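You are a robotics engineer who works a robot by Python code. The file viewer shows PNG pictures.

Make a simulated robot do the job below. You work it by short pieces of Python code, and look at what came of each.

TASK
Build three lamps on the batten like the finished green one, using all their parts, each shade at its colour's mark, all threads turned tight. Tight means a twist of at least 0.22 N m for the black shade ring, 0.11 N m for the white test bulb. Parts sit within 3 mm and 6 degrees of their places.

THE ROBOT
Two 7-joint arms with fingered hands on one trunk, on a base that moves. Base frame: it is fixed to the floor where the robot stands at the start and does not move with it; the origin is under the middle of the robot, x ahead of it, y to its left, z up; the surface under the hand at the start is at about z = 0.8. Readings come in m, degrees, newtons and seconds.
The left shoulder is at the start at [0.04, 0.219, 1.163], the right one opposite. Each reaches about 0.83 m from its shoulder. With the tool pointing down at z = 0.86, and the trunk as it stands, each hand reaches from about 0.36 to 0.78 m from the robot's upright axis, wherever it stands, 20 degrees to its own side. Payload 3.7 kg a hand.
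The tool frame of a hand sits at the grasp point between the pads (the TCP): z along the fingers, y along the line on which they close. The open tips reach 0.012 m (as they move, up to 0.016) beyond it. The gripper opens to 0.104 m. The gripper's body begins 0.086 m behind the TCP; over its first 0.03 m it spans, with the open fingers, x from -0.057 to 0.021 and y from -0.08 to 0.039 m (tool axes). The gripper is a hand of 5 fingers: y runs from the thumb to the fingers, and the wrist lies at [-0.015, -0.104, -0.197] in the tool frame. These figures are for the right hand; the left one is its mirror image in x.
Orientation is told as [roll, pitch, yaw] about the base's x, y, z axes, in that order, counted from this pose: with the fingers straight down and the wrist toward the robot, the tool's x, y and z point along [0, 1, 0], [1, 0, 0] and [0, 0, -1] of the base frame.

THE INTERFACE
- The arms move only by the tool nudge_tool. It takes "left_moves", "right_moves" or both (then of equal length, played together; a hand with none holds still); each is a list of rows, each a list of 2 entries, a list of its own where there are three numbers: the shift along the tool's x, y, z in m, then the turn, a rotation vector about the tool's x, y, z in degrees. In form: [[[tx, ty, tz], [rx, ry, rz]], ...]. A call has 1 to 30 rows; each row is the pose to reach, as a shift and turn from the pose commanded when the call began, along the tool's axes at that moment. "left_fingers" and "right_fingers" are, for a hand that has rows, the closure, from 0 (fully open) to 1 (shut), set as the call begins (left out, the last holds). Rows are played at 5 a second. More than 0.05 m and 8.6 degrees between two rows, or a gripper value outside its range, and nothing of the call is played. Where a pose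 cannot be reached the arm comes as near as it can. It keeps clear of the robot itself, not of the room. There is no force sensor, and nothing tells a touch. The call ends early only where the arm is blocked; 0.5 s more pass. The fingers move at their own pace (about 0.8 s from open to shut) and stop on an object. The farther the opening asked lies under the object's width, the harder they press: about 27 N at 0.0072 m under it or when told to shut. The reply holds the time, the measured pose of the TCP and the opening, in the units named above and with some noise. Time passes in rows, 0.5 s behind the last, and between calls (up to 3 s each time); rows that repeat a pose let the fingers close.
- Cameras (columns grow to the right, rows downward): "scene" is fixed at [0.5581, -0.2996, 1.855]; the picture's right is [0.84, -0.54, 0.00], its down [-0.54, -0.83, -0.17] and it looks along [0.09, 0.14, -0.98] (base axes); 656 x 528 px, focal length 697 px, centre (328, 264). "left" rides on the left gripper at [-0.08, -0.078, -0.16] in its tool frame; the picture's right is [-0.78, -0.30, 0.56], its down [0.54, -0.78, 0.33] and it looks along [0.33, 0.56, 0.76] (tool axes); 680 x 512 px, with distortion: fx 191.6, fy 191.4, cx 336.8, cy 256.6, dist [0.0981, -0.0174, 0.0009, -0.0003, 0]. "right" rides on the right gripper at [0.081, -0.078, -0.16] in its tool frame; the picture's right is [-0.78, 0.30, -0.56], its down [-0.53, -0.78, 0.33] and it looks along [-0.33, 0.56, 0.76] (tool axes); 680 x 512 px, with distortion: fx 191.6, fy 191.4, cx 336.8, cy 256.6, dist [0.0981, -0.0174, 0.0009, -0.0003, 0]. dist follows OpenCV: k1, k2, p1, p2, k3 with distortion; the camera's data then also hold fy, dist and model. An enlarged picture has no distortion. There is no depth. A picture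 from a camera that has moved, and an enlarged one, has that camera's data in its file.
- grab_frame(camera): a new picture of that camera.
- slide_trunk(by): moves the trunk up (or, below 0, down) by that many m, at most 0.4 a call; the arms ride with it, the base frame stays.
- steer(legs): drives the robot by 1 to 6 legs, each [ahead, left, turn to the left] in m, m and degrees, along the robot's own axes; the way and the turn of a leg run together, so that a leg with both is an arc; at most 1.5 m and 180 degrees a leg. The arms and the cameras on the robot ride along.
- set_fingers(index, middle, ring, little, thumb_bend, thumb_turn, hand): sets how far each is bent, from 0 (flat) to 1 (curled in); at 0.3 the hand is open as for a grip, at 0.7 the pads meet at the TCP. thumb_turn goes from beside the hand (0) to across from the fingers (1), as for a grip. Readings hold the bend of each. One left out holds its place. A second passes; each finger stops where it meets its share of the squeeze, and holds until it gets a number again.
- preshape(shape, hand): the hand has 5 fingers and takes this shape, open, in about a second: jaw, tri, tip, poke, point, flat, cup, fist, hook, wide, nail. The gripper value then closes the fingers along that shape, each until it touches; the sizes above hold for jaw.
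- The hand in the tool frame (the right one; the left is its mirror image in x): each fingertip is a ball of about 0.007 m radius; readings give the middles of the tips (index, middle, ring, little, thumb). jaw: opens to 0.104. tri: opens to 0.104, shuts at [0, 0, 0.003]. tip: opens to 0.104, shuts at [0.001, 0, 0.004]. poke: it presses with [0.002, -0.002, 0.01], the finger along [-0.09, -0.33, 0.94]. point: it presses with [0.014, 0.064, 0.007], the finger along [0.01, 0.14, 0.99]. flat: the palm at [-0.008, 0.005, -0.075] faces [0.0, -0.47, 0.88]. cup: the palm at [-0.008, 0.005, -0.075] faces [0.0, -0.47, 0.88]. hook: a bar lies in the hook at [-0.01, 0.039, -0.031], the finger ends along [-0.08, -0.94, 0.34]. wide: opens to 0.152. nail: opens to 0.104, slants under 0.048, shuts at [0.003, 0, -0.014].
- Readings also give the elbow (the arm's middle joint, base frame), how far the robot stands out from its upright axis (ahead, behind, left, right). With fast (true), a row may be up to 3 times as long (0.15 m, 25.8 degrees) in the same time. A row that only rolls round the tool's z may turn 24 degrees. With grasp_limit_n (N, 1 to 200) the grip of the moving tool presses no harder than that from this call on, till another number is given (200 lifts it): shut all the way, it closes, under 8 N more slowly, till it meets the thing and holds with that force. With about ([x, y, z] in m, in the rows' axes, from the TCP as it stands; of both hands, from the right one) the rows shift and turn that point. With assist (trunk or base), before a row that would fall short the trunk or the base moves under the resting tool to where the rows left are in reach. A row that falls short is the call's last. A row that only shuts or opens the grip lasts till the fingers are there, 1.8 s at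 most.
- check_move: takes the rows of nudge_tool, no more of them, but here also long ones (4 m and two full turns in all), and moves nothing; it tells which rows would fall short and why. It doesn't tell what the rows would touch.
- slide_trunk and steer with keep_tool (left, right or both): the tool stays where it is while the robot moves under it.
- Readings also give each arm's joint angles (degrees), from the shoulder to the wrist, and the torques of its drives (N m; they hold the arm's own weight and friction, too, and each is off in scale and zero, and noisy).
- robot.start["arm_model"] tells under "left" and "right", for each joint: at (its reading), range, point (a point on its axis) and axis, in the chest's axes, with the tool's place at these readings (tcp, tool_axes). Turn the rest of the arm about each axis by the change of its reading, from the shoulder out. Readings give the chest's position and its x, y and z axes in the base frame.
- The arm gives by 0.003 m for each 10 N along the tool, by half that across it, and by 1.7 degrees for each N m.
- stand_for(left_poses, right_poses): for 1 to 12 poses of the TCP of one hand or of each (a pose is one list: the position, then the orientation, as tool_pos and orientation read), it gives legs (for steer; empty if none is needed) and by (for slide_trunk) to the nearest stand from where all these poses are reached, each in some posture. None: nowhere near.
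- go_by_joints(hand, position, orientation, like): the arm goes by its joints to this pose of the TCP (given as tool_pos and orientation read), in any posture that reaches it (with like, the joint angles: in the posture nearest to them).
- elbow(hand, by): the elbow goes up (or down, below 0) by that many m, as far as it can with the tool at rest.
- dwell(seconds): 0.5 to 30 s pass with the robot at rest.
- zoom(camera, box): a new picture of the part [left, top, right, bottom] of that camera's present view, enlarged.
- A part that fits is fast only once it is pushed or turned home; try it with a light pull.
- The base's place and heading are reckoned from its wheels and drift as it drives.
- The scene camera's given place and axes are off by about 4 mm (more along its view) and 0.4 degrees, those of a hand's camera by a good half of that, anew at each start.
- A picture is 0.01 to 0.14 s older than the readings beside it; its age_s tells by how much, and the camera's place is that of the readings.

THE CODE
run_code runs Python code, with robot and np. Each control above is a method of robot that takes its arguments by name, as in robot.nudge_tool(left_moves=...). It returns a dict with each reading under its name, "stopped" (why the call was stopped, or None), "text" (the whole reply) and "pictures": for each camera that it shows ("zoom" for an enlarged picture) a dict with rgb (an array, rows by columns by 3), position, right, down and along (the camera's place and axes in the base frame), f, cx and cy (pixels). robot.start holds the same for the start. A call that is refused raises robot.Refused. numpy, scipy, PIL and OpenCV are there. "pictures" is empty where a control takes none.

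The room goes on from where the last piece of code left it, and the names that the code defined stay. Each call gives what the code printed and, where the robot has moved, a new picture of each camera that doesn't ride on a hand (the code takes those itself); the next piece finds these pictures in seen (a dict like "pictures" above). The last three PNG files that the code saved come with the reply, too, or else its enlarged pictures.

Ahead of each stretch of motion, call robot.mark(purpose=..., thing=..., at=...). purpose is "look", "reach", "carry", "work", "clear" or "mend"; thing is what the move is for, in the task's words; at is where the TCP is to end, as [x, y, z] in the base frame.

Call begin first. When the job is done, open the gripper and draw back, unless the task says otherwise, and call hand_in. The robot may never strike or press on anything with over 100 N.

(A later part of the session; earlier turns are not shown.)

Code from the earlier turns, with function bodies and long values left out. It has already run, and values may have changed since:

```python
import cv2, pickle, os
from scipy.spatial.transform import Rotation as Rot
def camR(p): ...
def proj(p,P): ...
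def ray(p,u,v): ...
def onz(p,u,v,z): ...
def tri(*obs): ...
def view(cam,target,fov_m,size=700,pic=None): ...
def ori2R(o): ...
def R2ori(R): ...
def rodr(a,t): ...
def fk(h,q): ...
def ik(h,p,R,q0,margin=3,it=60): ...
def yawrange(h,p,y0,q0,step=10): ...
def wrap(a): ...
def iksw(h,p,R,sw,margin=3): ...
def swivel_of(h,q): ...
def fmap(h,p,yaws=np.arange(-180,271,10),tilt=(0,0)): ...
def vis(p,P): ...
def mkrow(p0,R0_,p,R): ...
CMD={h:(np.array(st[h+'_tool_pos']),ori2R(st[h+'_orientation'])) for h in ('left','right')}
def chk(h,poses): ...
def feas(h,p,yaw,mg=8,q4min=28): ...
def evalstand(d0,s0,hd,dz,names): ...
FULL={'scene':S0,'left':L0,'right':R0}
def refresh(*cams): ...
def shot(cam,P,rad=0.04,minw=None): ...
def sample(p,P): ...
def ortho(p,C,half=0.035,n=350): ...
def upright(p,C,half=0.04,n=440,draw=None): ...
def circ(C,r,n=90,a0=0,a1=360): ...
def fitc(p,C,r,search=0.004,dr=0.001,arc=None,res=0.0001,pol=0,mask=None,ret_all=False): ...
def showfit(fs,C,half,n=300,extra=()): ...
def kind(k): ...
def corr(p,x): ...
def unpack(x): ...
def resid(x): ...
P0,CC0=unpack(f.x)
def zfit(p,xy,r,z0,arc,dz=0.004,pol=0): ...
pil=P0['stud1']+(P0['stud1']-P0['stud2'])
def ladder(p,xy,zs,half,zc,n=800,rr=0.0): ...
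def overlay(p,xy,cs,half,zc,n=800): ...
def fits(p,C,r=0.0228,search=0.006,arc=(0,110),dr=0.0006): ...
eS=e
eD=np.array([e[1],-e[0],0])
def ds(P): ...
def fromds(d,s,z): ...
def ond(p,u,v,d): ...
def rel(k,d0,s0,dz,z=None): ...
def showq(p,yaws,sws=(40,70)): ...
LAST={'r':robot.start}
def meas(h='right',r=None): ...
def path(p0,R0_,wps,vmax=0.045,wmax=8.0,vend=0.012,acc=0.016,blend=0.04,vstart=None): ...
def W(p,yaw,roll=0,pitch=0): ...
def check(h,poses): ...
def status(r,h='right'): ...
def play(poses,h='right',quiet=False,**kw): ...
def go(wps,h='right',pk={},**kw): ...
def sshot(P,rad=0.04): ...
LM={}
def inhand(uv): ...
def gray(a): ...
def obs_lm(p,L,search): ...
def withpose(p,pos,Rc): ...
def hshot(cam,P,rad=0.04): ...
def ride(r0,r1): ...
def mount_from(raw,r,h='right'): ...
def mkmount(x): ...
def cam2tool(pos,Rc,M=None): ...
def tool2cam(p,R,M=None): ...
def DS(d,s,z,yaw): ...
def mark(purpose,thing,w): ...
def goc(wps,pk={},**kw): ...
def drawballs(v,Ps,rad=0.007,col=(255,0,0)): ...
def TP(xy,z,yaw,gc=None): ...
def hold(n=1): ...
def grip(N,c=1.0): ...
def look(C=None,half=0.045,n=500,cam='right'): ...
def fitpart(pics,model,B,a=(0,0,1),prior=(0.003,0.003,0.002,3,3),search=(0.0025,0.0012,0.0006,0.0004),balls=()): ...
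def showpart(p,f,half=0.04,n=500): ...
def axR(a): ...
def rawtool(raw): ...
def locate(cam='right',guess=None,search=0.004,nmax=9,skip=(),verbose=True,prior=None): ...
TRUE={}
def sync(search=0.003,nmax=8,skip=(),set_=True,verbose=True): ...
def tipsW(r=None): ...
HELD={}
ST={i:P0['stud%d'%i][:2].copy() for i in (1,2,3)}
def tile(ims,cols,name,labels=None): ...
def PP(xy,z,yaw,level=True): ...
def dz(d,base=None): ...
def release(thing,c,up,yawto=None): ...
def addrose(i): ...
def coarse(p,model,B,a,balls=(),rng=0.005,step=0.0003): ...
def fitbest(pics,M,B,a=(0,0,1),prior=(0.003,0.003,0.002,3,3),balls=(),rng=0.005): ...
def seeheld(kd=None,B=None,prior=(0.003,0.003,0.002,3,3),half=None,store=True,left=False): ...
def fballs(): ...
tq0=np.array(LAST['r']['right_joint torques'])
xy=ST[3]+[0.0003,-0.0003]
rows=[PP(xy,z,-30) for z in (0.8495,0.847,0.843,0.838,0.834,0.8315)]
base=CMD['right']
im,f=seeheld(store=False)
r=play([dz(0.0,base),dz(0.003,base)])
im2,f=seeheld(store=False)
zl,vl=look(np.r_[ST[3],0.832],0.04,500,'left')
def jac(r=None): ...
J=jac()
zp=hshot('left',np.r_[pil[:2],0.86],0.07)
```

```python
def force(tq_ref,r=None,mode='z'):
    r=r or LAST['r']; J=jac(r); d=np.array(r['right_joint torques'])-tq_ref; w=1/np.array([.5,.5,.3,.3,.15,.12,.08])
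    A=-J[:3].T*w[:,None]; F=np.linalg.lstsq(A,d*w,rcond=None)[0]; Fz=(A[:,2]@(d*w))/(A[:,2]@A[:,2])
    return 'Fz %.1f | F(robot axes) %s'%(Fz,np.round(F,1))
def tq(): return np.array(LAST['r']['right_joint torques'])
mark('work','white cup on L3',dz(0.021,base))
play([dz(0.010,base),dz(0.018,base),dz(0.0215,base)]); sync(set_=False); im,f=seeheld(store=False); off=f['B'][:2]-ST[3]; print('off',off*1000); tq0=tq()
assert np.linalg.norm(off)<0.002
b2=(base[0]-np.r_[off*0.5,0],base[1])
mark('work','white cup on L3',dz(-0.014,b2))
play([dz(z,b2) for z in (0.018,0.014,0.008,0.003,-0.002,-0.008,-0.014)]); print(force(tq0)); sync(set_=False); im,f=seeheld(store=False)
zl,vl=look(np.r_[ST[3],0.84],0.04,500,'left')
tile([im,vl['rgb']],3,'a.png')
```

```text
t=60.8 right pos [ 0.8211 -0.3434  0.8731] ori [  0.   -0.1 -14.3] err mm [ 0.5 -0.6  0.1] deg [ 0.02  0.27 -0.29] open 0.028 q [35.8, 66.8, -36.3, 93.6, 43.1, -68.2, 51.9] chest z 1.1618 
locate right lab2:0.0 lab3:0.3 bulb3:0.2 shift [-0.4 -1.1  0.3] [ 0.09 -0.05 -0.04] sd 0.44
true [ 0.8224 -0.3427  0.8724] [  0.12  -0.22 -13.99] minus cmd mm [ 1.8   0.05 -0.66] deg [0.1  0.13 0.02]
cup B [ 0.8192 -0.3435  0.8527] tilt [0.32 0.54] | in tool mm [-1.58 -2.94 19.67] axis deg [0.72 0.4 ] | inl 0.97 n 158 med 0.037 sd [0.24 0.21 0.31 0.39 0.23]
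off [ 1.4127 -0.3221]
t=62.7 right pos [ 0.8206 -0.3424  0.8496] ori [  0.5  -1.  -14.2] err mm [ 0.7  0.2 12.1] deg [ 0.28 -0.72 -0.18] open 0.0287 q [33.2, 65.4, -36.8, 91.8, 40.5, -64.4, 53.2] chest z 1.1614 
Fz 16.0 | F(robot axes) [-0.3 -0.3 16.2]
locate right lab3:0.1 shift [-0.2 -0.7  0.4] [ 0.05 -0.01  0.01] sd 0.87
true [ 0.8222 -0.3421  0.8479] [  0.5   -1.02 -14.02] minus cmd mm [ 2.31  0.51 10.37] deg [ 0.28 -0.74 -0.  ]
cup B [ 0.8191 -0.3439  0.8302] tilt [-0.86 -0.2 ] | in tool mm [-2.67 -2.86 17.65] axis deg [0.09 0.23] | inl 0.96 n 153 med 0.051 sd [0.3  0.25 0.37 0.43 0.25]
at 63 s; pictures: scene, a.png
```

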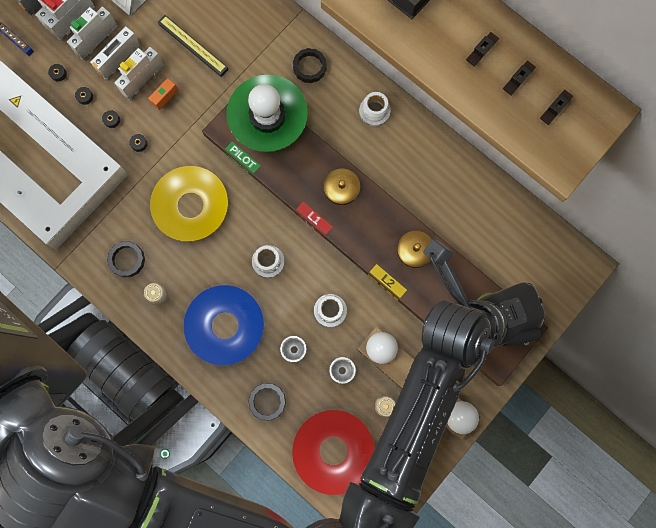

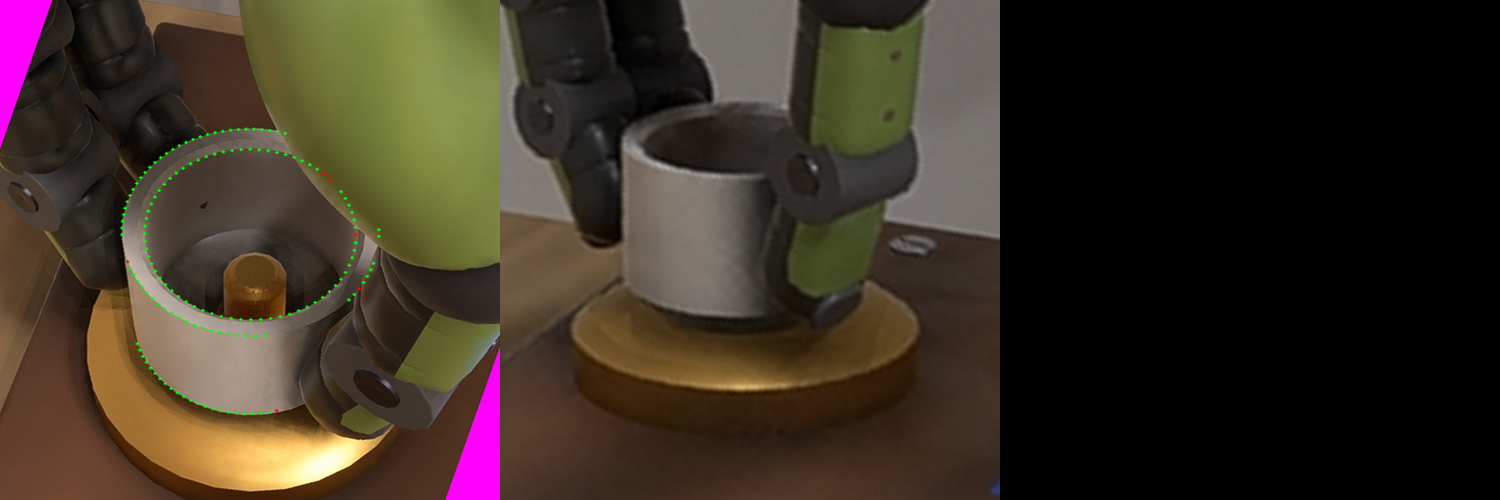

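```python
mark('work','white cup on L3',dz(0.004,b2))
play([dz(z,b2) for z in (-0.006,0.0,0.004)]); print(force(tq0)); sync(set_=False); im,f=seeheld(store=False)
zl,vl=look(np.r_[ST[3],0.84],0.04,500,'left')
tile([im,vl['rgb']],2,'a.png')
```

```text
t=63.7 right pos [ 0.8202 -0.3421  0.8555] ori [  0.1  -0.3 -14.3] err mm [ 0.3  0.5 -0. ] deg [ 0.07  0.05 -0.29] open 0.0278 q [34.0, 65.8, -36.5, 92.6, 41.6, -66.2, 52.6] chest z 1.1614 
Fz -0.0 | F(robot axes) [-1.1  0.3  0.8]
locate right lab3:0.1 shift [ 0.5 -0.9  0.5] [ 0.07  0.03 -0.01] sd 0.91
true [ 0.8218 -0.3424  0.8543] [  0.12  -0.17 -14.03] minus cmd mm [ 1.91  0.24 -1.27] deg [ 0.12  0.17 -0.02]
cup B [ 0.8184 -0.3433  0.8358] tilt [ 0.72 -2.78] | in tool mm [-1.8  -3.07 18.4 ] axis deg [-2.4   1.54] | inl 0.97 n 157 med 0.036 sd [0.26 0.23 0.35 0.37 0.23]
at 64 s; pictures: scene, a.png
```

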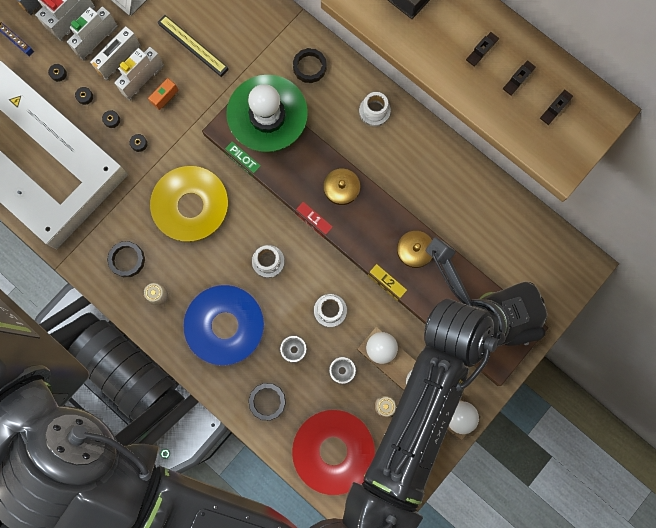

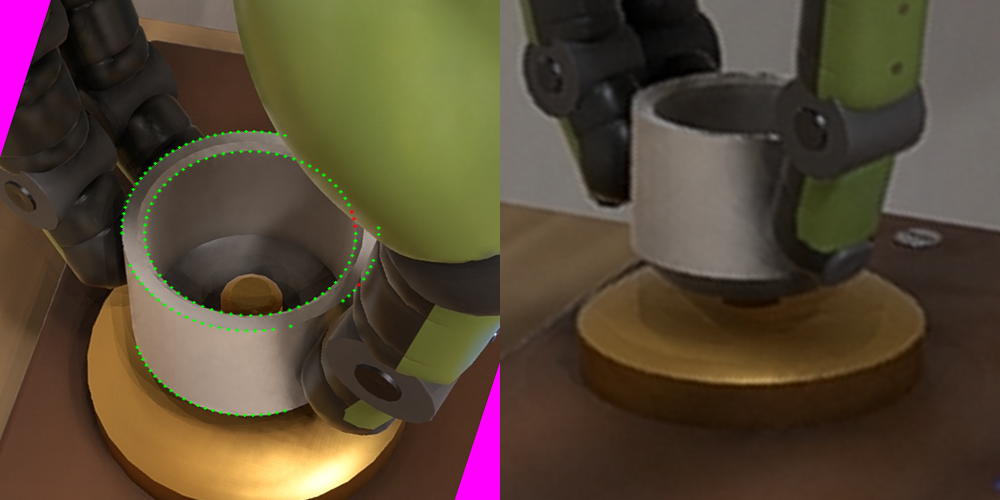

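```python
p,R=TRUE['p']; HELD.update(B=R.T@(f['B']-p),a=R.T@f['a']); CMD['right']=(p,R)
rows=[PP(ST[3]+[0.0004,-0.0002],z,-30) for z in (0.833,0.830)]
mark('carry','white cup for L3',rows[-1]); play(rows); print(force(tq0))
release('white cup on L3',0.44,0.045)
hov=TP(P0['cupB'],0.845,35,gc=(0,-0.002))
pl=path(*CMD['right'],[DS(0.60,-0.50,0.925,0),TP(P0['cupB'],0.915,33),hov],vend=0.006,acc=0.014,blend=0.04); print(len(pl),check('right',pl))
```

```text
t=64.6 right pos [ 0.8209 -0.343   0.8507] ori [ -2.4  -1.8 -14.1] err mm [-0.4 -1.5  2.3] deg [-0.06 -0.25 -0.12] open 0.0283 q [33.7, 65.2, -37.5, 93.7, 37.3, -67.1, 54.2] chest z 1.1614 
Fz 1.8 | F(robot axes) [-0.5  0.5  2.2]
13 every row is in reach
at 67 s; pictures: scene
```

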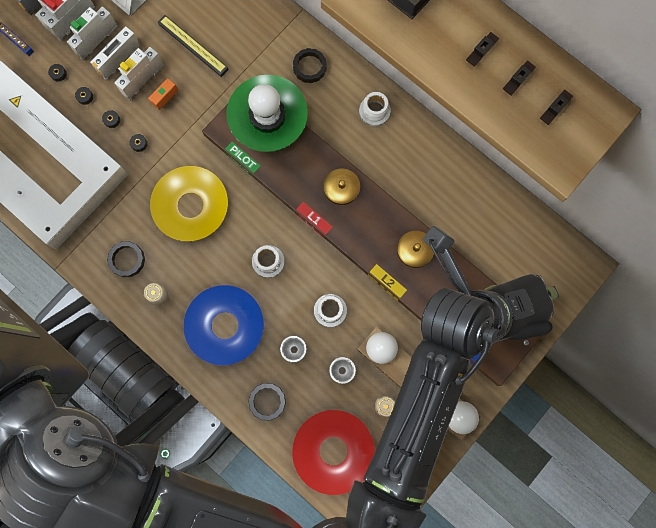

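```python
sync(); p,R=TRUE['p']
C=p+R@np.array([-0.01,0,-0.06]); z,v=look(C,0.09,900,'left'); im=v['rgb'].copy()
for y in np.arange(-0.06,0.061,0.02):
    for zz in np.arange(-0.12,0.001,0.02):
        u=proj(v,p+R@np.array([-0.026,y,zz]))[0]; cv2.circle(im,(int(u[0]),int(u[1])),2,(255,0,0),-1)
        if abs(y)<1e-6 or abs(zz)<1e-6: cv2.putText(im,'%d,%d'%(round(y*1000),round(zz*1000)),(int(u[0])+3,int(u[1])),cv2.FONT_HERSHEY_SIMPLEX,0.4,(255,255,0),1)
v['rgb']=im; im=drawballs(v,tipsW(),col=(0,255,255))
print(R.T@(v['along']))
C=p+R@np.array([0,-0.05,-0.13]); z2,v2=look(C,0.18,900,'left')
tile([im,v2['rgb']],2,'a.png')
```

```text
locate right lab2:0.2 lab3:0.4 bulb3:0.4 screwR:0.7 shift [ 0.6 -1.7  1.1] [ 0.05 -0.02 -0.05] sd 0.46
true [ 0.8221 -0.341   0.8939] [ -2.42  -1.79 -13.89] minus cmd mm [0.8  0.51 0.47] deg [-0.08 -0.24  0.09]
[-0.5416  0.7898  0.2878]
at 67 s; pictures: a.png
```

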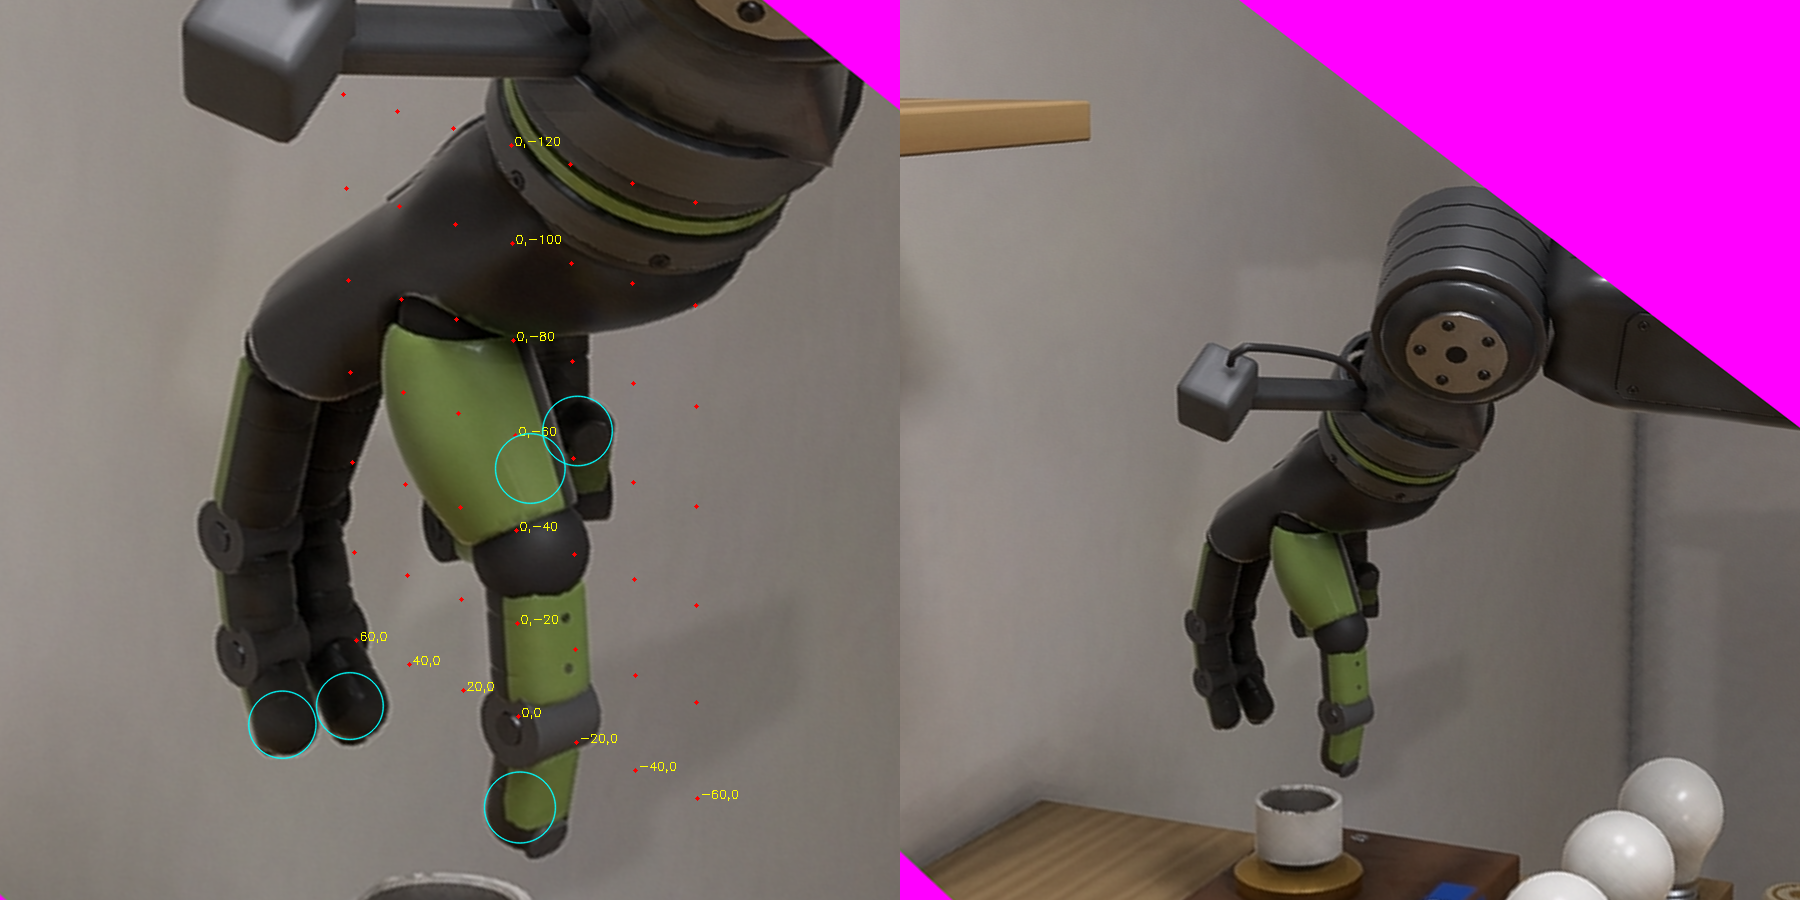

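```python
def handsph(w,shape='tri'):
    h=w/2; ch=[]
    def fing(x,dy=0,dz_=0): return [((x,h+0.007,0.004+dz_),.0072),((x+0.001,h+0.015+dy*.5,-0.011+dz_),.009),((x+0.001,0.036+h*0.6+dy,-0.036+dz_*.7),.0095),((x*0.9-0.002,0.032,-0.075),.012)]
    ch.append(fing(0.0095)); ch.append(fing(-0.0095,0.005))
    ch.append([((0,-h-0.007,0.003),.0085),((0,-h-0.012,-0.015),.011),((0,-0.018-h*0.65,-0.045),.012),((0,-0.022,-0.075),.02)])
    if shape=='tri':
        ch.append([((-0.025,-0.006,-0.06),.007),((-0.026,-0.003,-0.042),.009),((-0.026,0.022,-0.033),.009),((-0.028,0.032,-0.075),.012)])
        ch.append([((-0.04,-0.003,-0.048),.009),((-0.043,0.018,-0.043),.009),((-0.046,0.027,-0.075),.012)])
    else:
        ch.append(fing(-0.028,0.003,-0.004)); ch.append(fing(-0.044,0,-0.022))
    for x in (-0.038,0.002): ch.append([((x,0.02,-0.085),.02),((x,-0.05,-0.105),.022)])
    ch.append([((-0.015,-0.048,-0.125),.036),((-0.015,-0.075,-0.16),.04),((-0.015,-0.104,-0.197),.052)])
    ch.append([((0.02,-0.085,-0.172),.012),((0.075,-0.085,-0.172),.012),((0.087,-0.087,-0.172),.025)])
    S=[]
    for c in ch:
        for (a,ra),(b,rb) in zip(c[:-1],c[1:]):
            n=max(2,int(np.linalg.norm(np.subtract(a,b))/(0.6*min(ra,rb)))+1)
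            for t in np.linspace(0,1,n): S.append(np.r_[np.array(a)*(1-t)+np.array(b)*t,ra*(1-t)+rb*t])
    return np.array(S)
OB={}
def cyl(xy,r,z0,z1): return ('c',np.array(xy[:2]),r,z0,z1)
DIM={'cup':(0.019,0.028),'ins':(0.015,0.034),'shell':(0.024,0.034),'ring':(0.028,0.0143),'shade':(0.0605,0.015)}
for k,P in P0.items():
    if k=='pbulb': continue
    kd=kind(k)
    if kd in DIM and k!='cupC': OB[k]=[cyl(P,DIM[kd][0],0.8,0.8+DIM[kd][1])]
    if kd=='bulb': OB[k]=[('s',P,0.0226),cyl(P,0.014,0.8,0.85)]
def box(d0,d1,s0,s1,z0,z1): return ('b',np.array([d0,s0,z0]),np.array([d1,s1,z1]))
OB['pilot']=[('s',P0['pbulb'],0.0226),cyl(pil,0.0605,0.876,0.881),cyl(pil,0.04,0.868,0.877),cyl(pil,0.028,0.82,0.882),cyl(pil,0.02,0.82,0.91)]
OB['batten']=[box(0.617,0.734,-0.632,-0.034,0.8,0.82)]; OB['rack']=[box(0.521,0.563,-0.635,-0.44,0.8,0.817)]
OB['wall']=[box(0.8855,2,-3,3,0,3)]; OB['shelf']=[box(0.757,0.9,-0.503,-0.164,1.144,1.2),box(0.86,0.9,-0.475,-0.455,1.087,1.15),box(0.86,0.9,-0.213,-0.195,1.087,1.15)]
OB['table']=[box(0.305,0.9,-0.66,1,0.7,0.8)]
for i in (1,2,3): OB['L%d'%i]=[cyl(ST[i],0.028,0.82,0.830),cyl(ST[i],0.005,0.82,0.849)]
OB['L3'].append(cyl(ST[3],0.019,0.83,0.86))
def odist(o,P):
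    if o[0]=='s': return np.linalg.norm(P-o[1],axis=1)-o[2]
    if o[0]=='c': q=np.c_[np.linalg.norm(P[:,:2]-o[1],axis=1)-o[2],np.maximum(o[3]-P[:,2],P[:,2]-o[4])]
    else: Q=np.c_[P@eD,P@eS,P[:,2]]; q=np.maximum(o[1]-Q,Q-o[2])
    return np.linalg.norm(np.maximum(q,0),axis=1)+np.minimum(q.max(1),0)
def clear(poses,w,skip=(),held=None,shape='tri',n=3,lim=0.02,start=None):
    S=handsph(w,shape)
    if held:
        r_,h_=held; t=np.linspace(0,2*np.pi,24,endpoint=False)
        S=np.vstack([S]+[np.c_[HELD['B']+np.c_[(r_-0.001)*np.cos(t),(r_-0.001)*np.sin(t),np.full(24,-z_)],np.full(24,0.001)] for z_ in (0.001,h_)]+[np.r_[HELD['B']-[0,0,0.001],0.001]])
    poses=([start] if start else [])+list(poses); PS=[poses[0]]
    for a,b in zip(poses[:-1],poses[1:]):
        rv=Rot.from_matrix(a[1].T@b[1]).as_rotvec()
        for t in np.linspace(0,1,n+1)[1:]: PS.append((a[0]*(1-t)+b[0]*t,a[1]@Rot.from_rotvec(rv*t).as_matrix()))
    P=np.vstack([p+S[:,:3]@R.T for p,R in PS]); rr=np.tile(S[:,3],len(PS)); out={}
    for k,os_ in OB.items():
        if k in skip: continue
        d=min((odist(o,P)-rr).min() for o in os_)
        if d<lim: out[k]=round(d*1000)
    return dict(sorted(out.items(),key=lambda x:x[1]))
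def scan(k,z,w,yaws,xy=None,skip=('table',),shape='tri'):
    xy=P0[k] if xy is None else xy; b=LAST['r']['robot x, y, heading']; Rz=Rot.from_euler('z',-b[2],degrees=True).as_matrix()
    for y in yaws:
        p,R=TP(xy,z,y); o=iksw('right',Rz@(p-np.r_[b[:2],LAST['r']['chest position'][2]]),Rz@R,[40,60,80])
        mg='--' if o is None else [int(max([m for q,m in zip(o[0][i],o[1][i]) if q[1]<90 and q[5]<0]+[-99])) for i in range(3)]
        print(k,y,'margin',mg,'q4',None if o is None else int(o[0][0,0,3]),clear([(p,R)],w,skip=skip+(k,),shape=shape))
scan('cupB',0.82,0.056,range(60,140,15)); scan('cupA',0.82,0.056,range(30,125,15))
```

```text
cupB 60 margin [16, 29, 29] q4 114 {'bulb1': -10, 'shellB': 9, 'red': 17, 'rack': 20}
cupB 75 margin [10, 26, 34] q4 109 {'bulb1': -6, 'cupA': 12, 'shellB': 12, 'insB': 18}
cupB 90 margin [2, 19, 35] q4 105 {'bulb1': -2, 'cupA': 7, 'insB': 15}
cupB 105 margin [-4, 11, 27] q4 101 {'bulb1': 5, 'cupA': 7, 'insB': 17}
cupB 120 margin [-10, 4, 20] q4 98 {'cupA': 4, 'bulb1': 8, 'rack': 12}
cupB 135 margin [-17, -1, 13] q4 97 {'bulb1': 0, 'rack': 5, 'cupA': 9}
cupA 30 margin [5, 5, 5] q4 138 {'shellB': 6, 'ringB': 16}
cupA 45 margin [10, 10, 10] q4 133 {'shellB': 17}
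cupA 60 margin [15, 15, 15] q4 128 {'blue': 16}
cupA 75 margin [14, 20, 20] q4 123 {'blue': 10}
cupA 90 margin [7, 24, 24] q4 119 {'blue': 6, 'cupB': 13}
cupA 105 margin [0, 18, 28] q4 115 {'blue': 6, 'cupB': 10}
cupA 120 margin [-5, 11, 28] q4 112 {'blue': 5, 'cupB': 11}
at 67 s; pictures: none, as the robot has not moved
```

```python
def goc(wps,pk={},w=None,skip=(),held=None,shape='tri',minc=3,**kw):
    pl=path(*CMD['right'],wps,**pk); c=check('right',pl[:30])
    if 'every row' not in c: print(c); raise RuntimeError('not in reach')
    if w is not None:
        cl=clear(pl,w,skip=skip,held=held,shape=shape,start=CMD['right']); print('rows',len(pl),'clear',cl)
        if cl and min(cl.values())<minc: raise RuntimeError('too close')
    return play(pl,**kw)
hov=TP(P0['cupA'],0.845,50,gc=(0,-0.002))
mark('reach','white cup for L2',hov)
goc([DS(0.60,-0.48,0.925,0),TP(P0['cupA'],0.90,48),hov],pk=dict(vend=0.006,acc=0.014,blend=0.04),w=0.058)
sync()
z,v=look(np.r_[P0['cupA'][:2],0.82],0.05); tile([v['rgb'],FULL['right']['rgb']],2,'a.png')
```

```text
rows 14 clear {'cupA': 12}
t=69.8 right pos [ 0.5397 -0.2245  0.8481] ori [ 0.3  0.2 65.6] err mm [-2.4  0.9  3.1] deg [-0.06  0.36 -0.39] open 0.0581 q [16.4, 100.9, -53.4, 135.2, 79.4, -20.8, -12.8] chest z 1.1611 
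locate right cupA:0.1 blue:0.4 cupB:0.4 insB:0.5 insA:0.6 shellA:0.4 yellow:0.8 labP:0.5 shift [ 0.4 -1.6  0.8] [-0.03 -0.15  0.01] sd 0.19
true [ 0.5398 -0.2236  0.8459] [ 0.35  0.21 65.86] minus cmd mm [-2.32  1.86  0.9 ] deg [-0.04  0.41 -0.13]
at 70 s; pictures: scene, a.png
```

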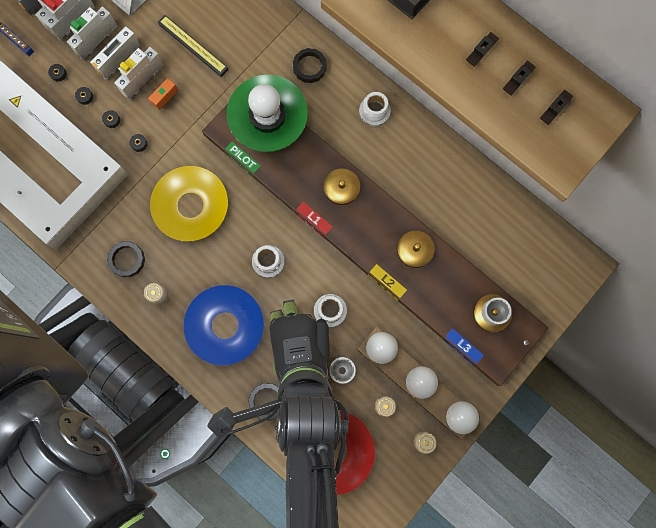

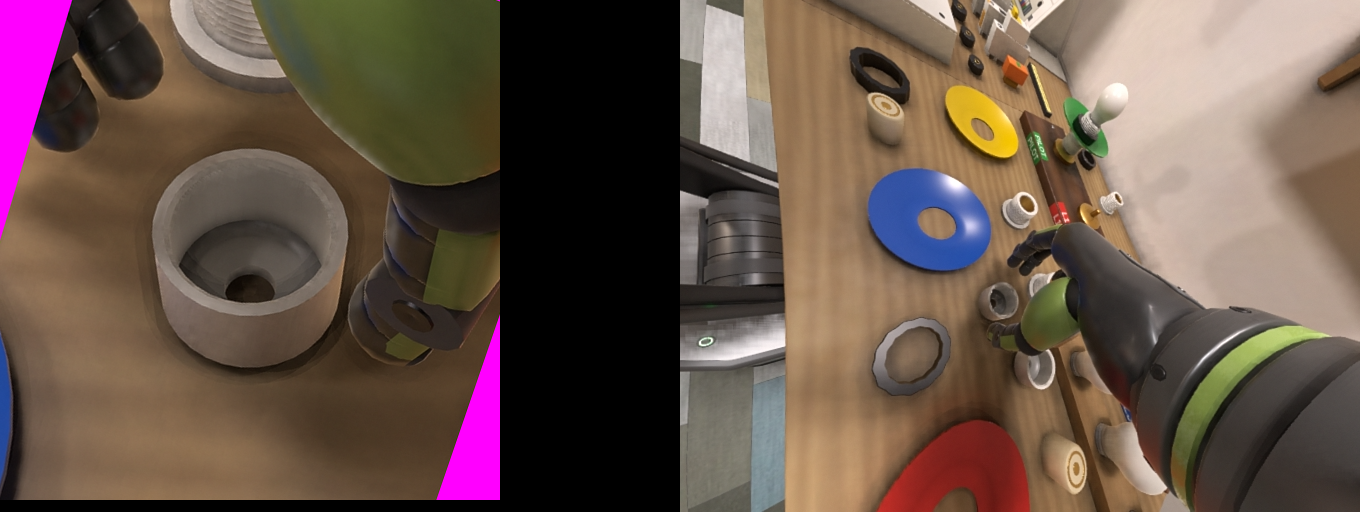

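```python
refresh('scene')
def addlm(name,P,r,arc=None,pol=0,use=('far',90),minn=0.7):
    z=sshot(P); f=fitc(z,P,r,0.002,0,arc=arc,pol=pol); print(name,np.round((f['c']-P)*1000,2),'rms %.3f'%(f['rms']*1000),f['n'])
    if f['n']>minn*(72 if arc is None else 48) and f['rms']<0.00015: LM[name]=dict(t='c',P=f['c'],r=r,pol=pol,arc=use)
addlm('r3',np.r_[ST[3],0.828],0.028,('far',170)); addlm('r2',np.r_[ST[2],0.828],0.028,('far',120))
def pick(k,kd,z,yaw,N,thing,gc=(0,-0.002),zb=0.800):
    g=TP(P0[k],z,yaw,gc=gc); mark('reach',thing,g)
    goc([g],pk=dict(vend=0.004,acc=0.008),quiet=True)
    grip(N); LM.pop(k,None); OB.pop(k,None); sync(set_=False)
    im,f=seeheld(kd,np.r_[P0[k][:2],zb])
    assert f['inl']>0.85 and abs(f['tilt']).max()<3 and abs(f['B'][2]-zb)<0.002
    return im
im=pick('cupA','cup',0.822,50,12,'white cup for L2')
hov=PP(ST[2],0.853,25)
mark('carry','white cup for L2',hov)
goc([dz(0.065),PP(ST[2]-0.03*eD[:2],0.875,28),PP(ST[2],0.87,25),hov],pk=dict(vstart=0.01,vend=0.005,acc=0.012,blend=0.025),w=0.038,held=DIM['cup'])
sync(); im2,f=seeheld(); print('off stud mm',(f['B'][:2]-ST[2])*1000)
tile([im,im2],3,'a.png')
```

```text
r3 [ 0.24 -0.39  0.  ] rms 0.049 45
r2 [-0.29 -0.27  0.  ] rms 0.046 47
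t=72.8 right pos [ 0.5432 -0.2264  0.8239] ori [-0.1  0.2 65.6] err mm [ 1.1 -1.   1.9] deg [-0.22 -0.01 -0.39] open 0.0304 q [15.0, 97.7, -55.2, 132.6, 73.7, -19.6, -10.9] chest z 1.1611 
[[0.0092, 0.0207, 0.0043], [-0.0094, 0.0215, 0.0043], [-0.0238, -0.0074, -0.06], [-0.0346, -0.0076, -0.0665], [0.0001, -0.0235, 0.0032]] [0.59, 0.59, 0.98, 0.99, 0.57, 1.0]
locate right blue:0.4 cupB:0.5 insB:0.7 insA:0.3 shellA:0.5 lab1:0.3 yellow:0.5 r1:0.6 shift [ 0.4 -1.5 -0.1] [ 0.01 -0.12 -0.02] sd 0.17
true [ 0.5423 -0.2263  0.8231] [-0.12  0.27 65.85] minus cmd mm [ 0.19 -0.94  1.05] deg [-0.29  0.   -0.13]
cup B [ 0.5414 -0.2281  0.8007] tilt [0.5  0.26] | in tool mm [ 0.15 -1.9  22.32] axis deg [-0.46  0.17] | inl 0.96 n 155 med 0.027 sd [0.21 0.19 0.28 0.22 0.4 ]
rows 11 clear {'table': 0, 'L2': 4}
Traceback (most recent call last):
  File "code61", line 17, in <module>
    goc([dz(0.065),PP(ST[2]-0.03*eD[:2],0.875,28),PP(ST[2],0.87,25),hov],pk=dict(vstart=0.01,vend=0.005,acc=0.012,blend=0.025),w=0.038,held=DIM['cup'])
    ~~~^^^^^^^^^^^^^^^^^^^^^^^^^^^^^^^^^^^^^^^^^^^^^^^^^^^^^^^^^^^^^^^^^^^^^^^^^^^^^^^^^^^^^^^^^^^^^^^^^^^^^^^^^^^^^^^^^^^^^^^^^^^^^^^^^^^^^^^^^^^^^^^^
  File "code60", line 7, in goc
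    if cl and min(cl.values())<minc: raise RuntimeError('too close')
                                     ^^^^^^^^^^^^^^^^^^^^^^^^^^^^^^^
RuntimeError: too close
at 73 s; pictures: scene, 530_zoom.png, 531_zoom.png, 532_zoom.png
```

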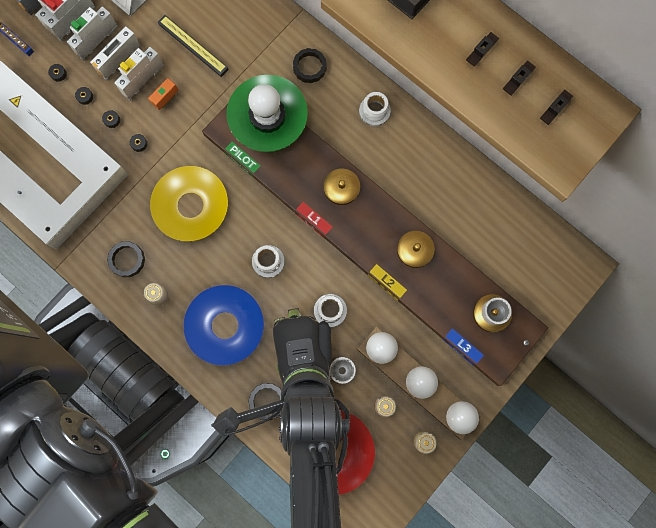

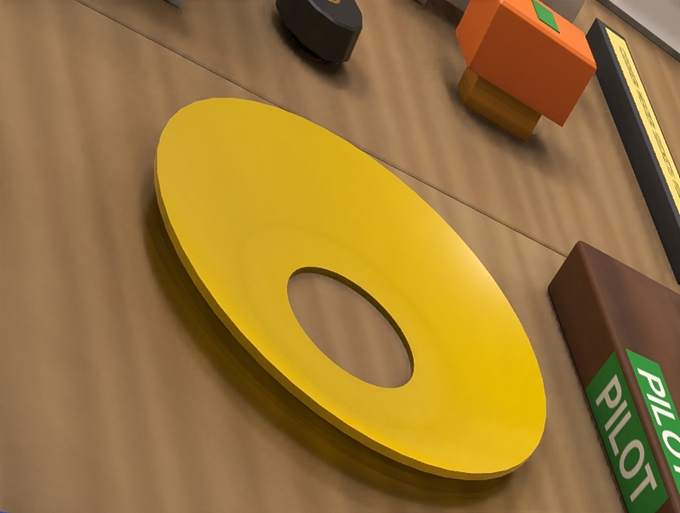

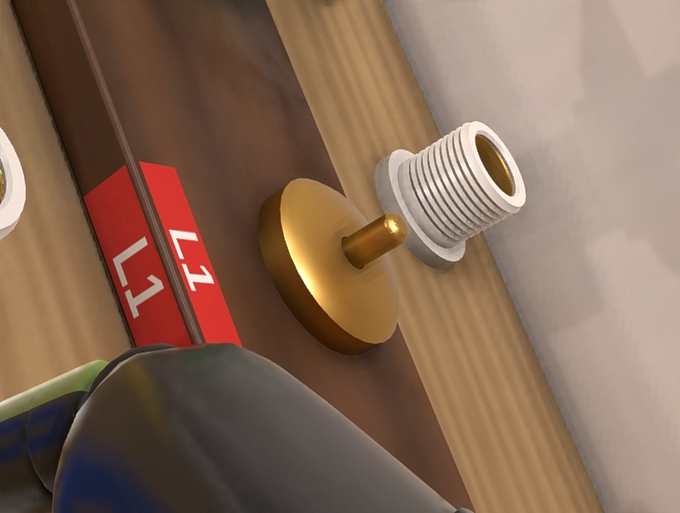

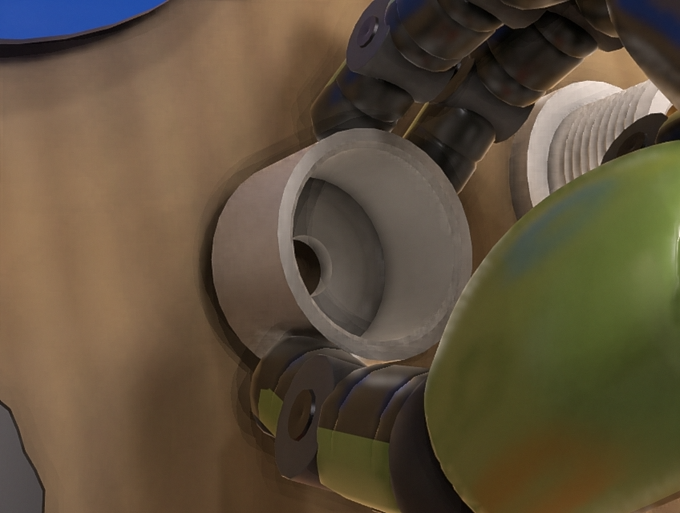

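```python
goc([dz(0.065),PP(ST[2]-0.03*eD[:2],0.875,28),PP(ST[2],0.87,25),hov],pk=dict(vstart=0.01,vend=0.005,acc=0.012,blend=0.025),w=0.038,held=DIM['cup'],skip=('table',))
sync(); im2,f=seeheld(); print('off stud mm',(f['B'][:2]-ST[2])*1000)
tile([im,im2],2,'a.png')
```

```text
rows 11 clear {'L2': 4}
t=75.5 right pos [ 0.778  -0.2014  0.8776] ori [-0.4 -0.1 40.7] err mm [-0.4 -1.7  2.3] deg [ 0.    0.1  -0.29] open 0.0286 q [37.9, 61.2, -37.4, 98.1, 68.0, -59.8, -0.4] chest z 1.1641 
locate right shellB:0.2 lab2:0.5 r2:1.9 lab1:0.4 r1:0.4 lab3:0.2 screwR:0.2 shellC:0.4 shift [-0.4 -1.5  0.4] [-0.07 -0.06 -0.09] sd 0.2
true [ 0.7793 -0.2001  0.8757] [-0.47 -0.07 40.97] minus cmd mm [ 0.92 -0.36  0.37] deg [-0.07  0.07 -0.02]
cup B [ 0.7779 -0.202   0.8528] tilt [-0.18  0.4 ] | in tool mm [-0.36 -2.31 22.87] axis deg [-0.05  0.2 ] | inl 1.00 n 171 med 0.032 sd [0.23 0.15 0.26 0.26 0.34]
off stud mm [ 0.92  -1.054]
at 76 s; pictures: scene, a.png
```

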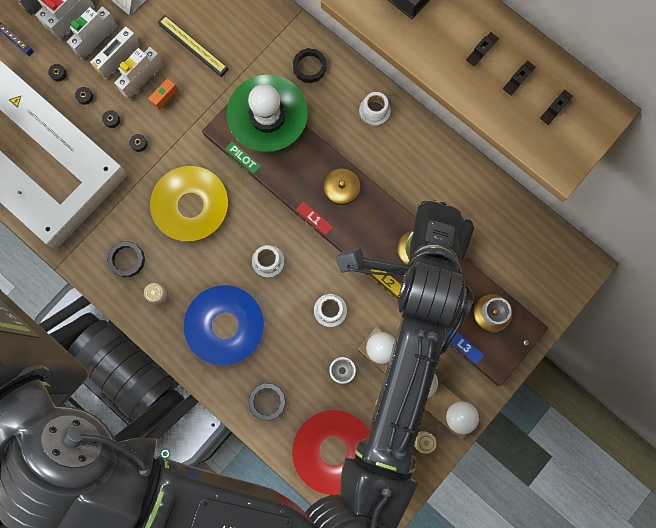

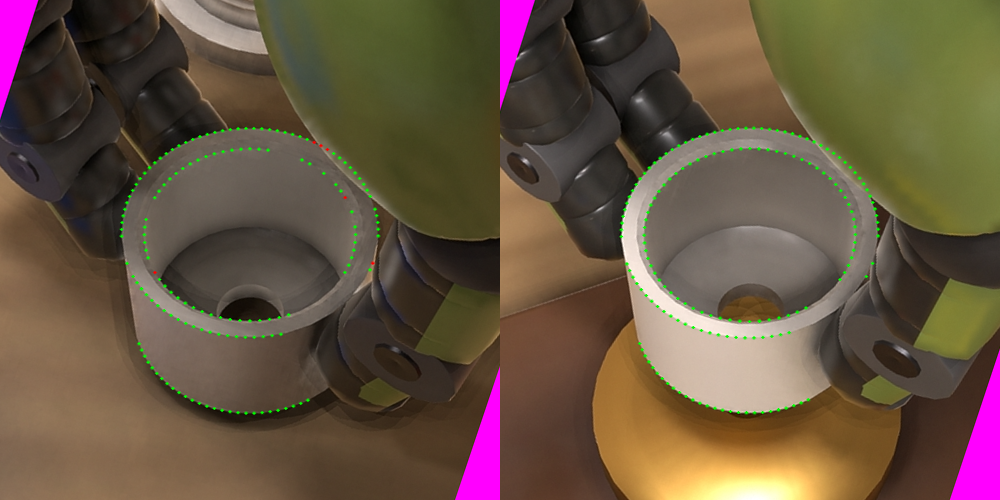

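```python
def lower(xy,zs,yaw,purpose,thing,left=True):
    t0=tq(); rows=[PP(xy,z,yaw) for z in zs]; mark(purpose,thing,rows[-1])
    play(rows); print(force(t0)); sync(set_=False); im,f=seeheld(store=False); print('off mm',(f['B'][:2]-xy)*1000)
    ims=[im]
    if left: ims.append(look(f['B']+[0,0,0.005],0.04,500,'left')[1]['rgb'])
    tile(ims,2,'a.png'); return f
f=lower(ST[2],(0.8505,0.848,0.844,0.838,0.833,0.829),25,'carry','white cup for L2')
```

```text
t=77.3 right pos [ 0.7788 -0.1992  0.8531] ori [-0.1 -0.3 40.7] err mm [0.4 0.  1.2] deg [ 0.03 -0.11 -0.29] open 0.0296 q [35.8, 60.3, -38.0, 96.6, 67.2, -56.9, -1.2] chest z 1.1641 
Fz 2.2 | F(robot axes) [ 1.7 -0.3  1.1]
locate right shellB:0.3 lab2:0.1 r2:1.0 lab1:0.5 r1:0.2 screwR:0.4 shellC:0.1 shift [-0.7 -1.3  0.2] [ 0.06 -0.03 -0.09] sd 0.17
true [ 0.779  -0.1986  0.8541] [-0.16 -0.29 40.95] minus cmd mm [0.53 0.58 2.23] deg [-0.03 -0.14 -0.03]
cup B [ 0.7774 -0.2005  0.8318] tilt [ 0.08 -0.08] | in tool mm [-0.29 -2.48 22.27] axis deg [-0.27  0.3 ] | inl 0.99 n 171 med 0.029 sd [0.24 0.15 0.26 0.25 0.34]
off mm [0.4138 0.5113]
at 77 s; pictures: scene, a.png
```

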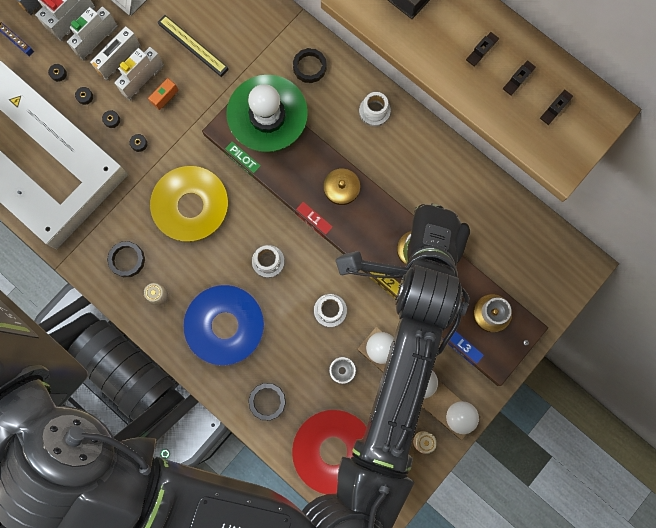

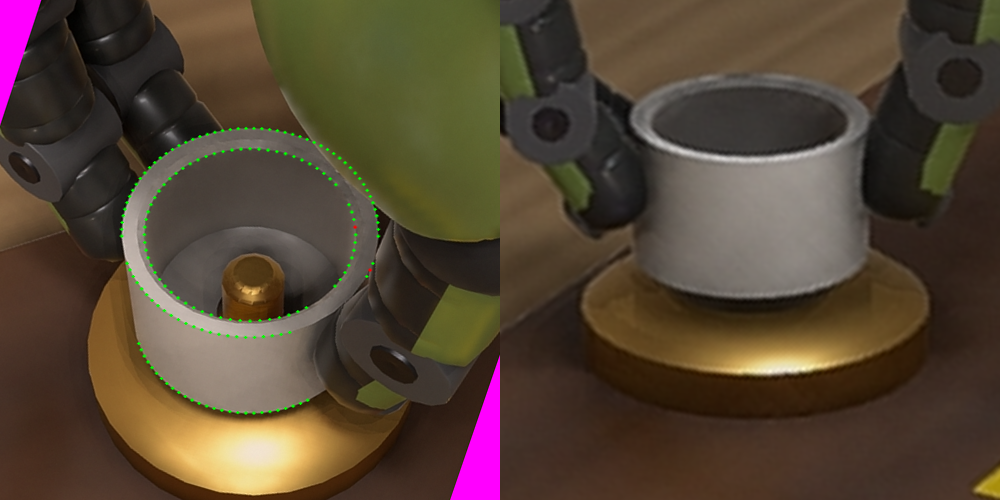

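```python
release('white cup on L2',0.48,0.04); OB['L2'].append(cyl(ST[2],0.019,0.83,0.86))
scan('cupB',0.823,0.054,(105,110,115,120))
hov=TP(P0['cupB'],0.85,113,gc=(0,-0.002))
mark('reach','white cup for L1',hov)
goc([DS(0.58,-0.40,0.915,60),TP(P0['cupB'],0.905,108),hov],pk=dict(vend=0.006,acc=0.014,blend=0.03),w=0.054)
sync()
z,v=look(np.r_[P0['cupB'][:2],0.84],0.08); tile([v['rgb'],look(np.r_[P0['cupB'][:2],0.86],0.08,500,'left')[1]['rgb']],2,'a.png')
```

```text
cupB 105 margin [-4, 11, 27] q4 101 {'bulb1': 6, 'insB': 18}
cupB 110 margin [-6, 9, 25] q4 100 {'bulb1': 9, 'rack': 19}
cupB 115 margin [-8, 7, 22] q4 99 {'bulb1': 12, 'rack': 16}
cupB 120 margin [-10, 4, 20] q4 98 {'bulb1': 9, 'rack': 14}
rows 15 clear {'bulb1': 14, 'cupB': 15}
t=82.7 right pos [ 0.5823 -0.2908  0.8496] ori [ -0.3  -0.1 128.8] err mm [-1.5  0.2 -0.4] deg [ 0.27 -0.17 -0.19] open 0.0542 q [18.0, 79.3, -31.5, 103.0, 114.1, -84.1, -99.8] chest z 1.1654 
locate right insB:0.4 red:0.8 cupB:0.3 blue:1.0 insA:0.4 yellow:0.2 pbulb:0.1 shift [ 0.  -0.6  0.3] [-0.03  0.    0.05] sd 0.18
true [ 0.5815 -0.2916  0.8496] [ -0.08  -0.08 129.06] minus cmd mm [-2.31 -0.65 -0.38] deg [ 0.11 -0.01  0.07]
at 83 s; pictures: scene, a.png
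```

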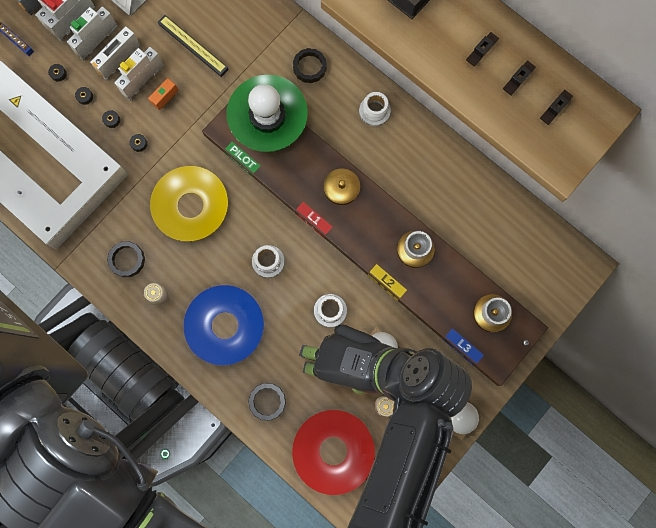

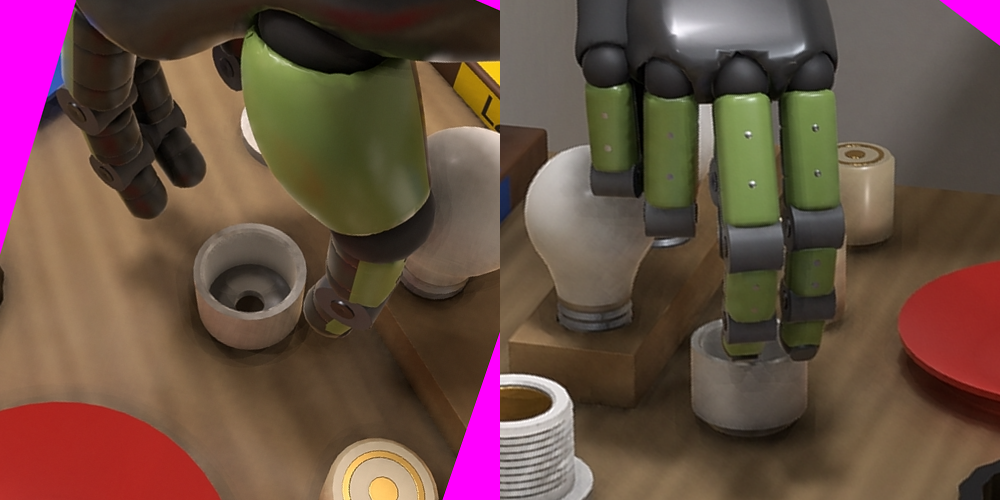

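```python
im=pick('cupB','cup',0.823,113,12,'white cup for L1')
hov=PP(ST[1],0.853,50)
mark('carry','white cup for L1',hov)
goc([dz(0.07),PP(ST[1]-0.03*eD[:2]-0.02*eS[:2],0.875,54),PP(ST[1],0.87,50),hov],pk=dict(vstart=0.01,vend=0.005,acc=0.012,blend=0.025),w=0.038,held=DIM['cup'],skip=('table',))
sync(); im2,f=seeheld(); print('off stud mm',(f['B'][:2]-ST[1])*1000)
tile([im,im2],2,'a.png')
```

```text
t=85.7 right pos [ 0.5843 -0.2902  0.8244] ori [ -0.3  -0.1 128.8] err mm [0.5 0.8 1.4] deg [ 0.27 -0.17 -0.19] open 0.0315 q [20.1, 77.3, -36.1, 100.7, 112.3, -82.3, -101.4] chest z 1.1609 
[[0.0087, 0.0222, 0.0036], [-0.0088, 0.0207, 0.0042], [-0.025, -0.0071, -0.0599], [-0.0364, -0.008, -0.066], [0.0006, -0.0238, 0.0033]] [0.59, 0.59, 0.98, 0.99, 0.57, 1.0]
locate right insB:0.5 red:0.6 blue:0.6 insA:0.6 pbulb:0.3 shift [ 1.1 -1.9  0.3] [ 0.04 -0.11  0.06] sd 0.18
true [ 0.5842 -0.2898  0.823 ] [ -0.09  -0.01 129.  ] minus cmd mm [ 0.44  1.18 -0.03] deg [ 0.07 -0.06  0.02]
cup B [ 0.5846 -0.2918  0.8008] tilt [-0.44  0.4 ] | in tool mm [ 0.97 -1.75 22.18] axis deg [-0.   0.6] | inl 0.96 n 165 med 0.030 sd [0.15 0.24 0.27 0.35 0.26]
rows 14 clear {'L1': 4, 'bulb1': 13}
t=89.5 right pos [ 0.7396 -0.0585  0.8773] ori [-0.4 -0.4 65.8] err mm [ 1.8 -0.7  2.1] deg [-0.34 -0.28 -0.19] open 0.0312 q [46.1, 44.3, -43.5, 97.8, 69.3, -68.2, -13.5] chest z 1.1617 
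locate right shellA:0.2 lab1:0.7 pbulb:0.2 r1:0.7 labP:0.3 shift [-0.7 -1.3  0.1] [ 0.07 -0.04 -0.  ] sd 0.29
true [ 0.7396 -0.0565  0.875 ] [-0.24 -0.39 66.02] minus cmd mm [ 1.8   1.3  -0.15] deg [-0.29 -0.14  0.03]
cup B [ 0.7381 -0.0577  0.8526] tilt [-0.22  0.21] | in tool mm [ 0.99 -1.87 22.41] axis deg [0.04 0.49] | inl 1.00 n 168 med 0.026 sd [0.21 0.19 0.26 0.22 0.38]
off stud mm [1.7801 1.0886]
at 90 s; pictures: scene, a.png
```

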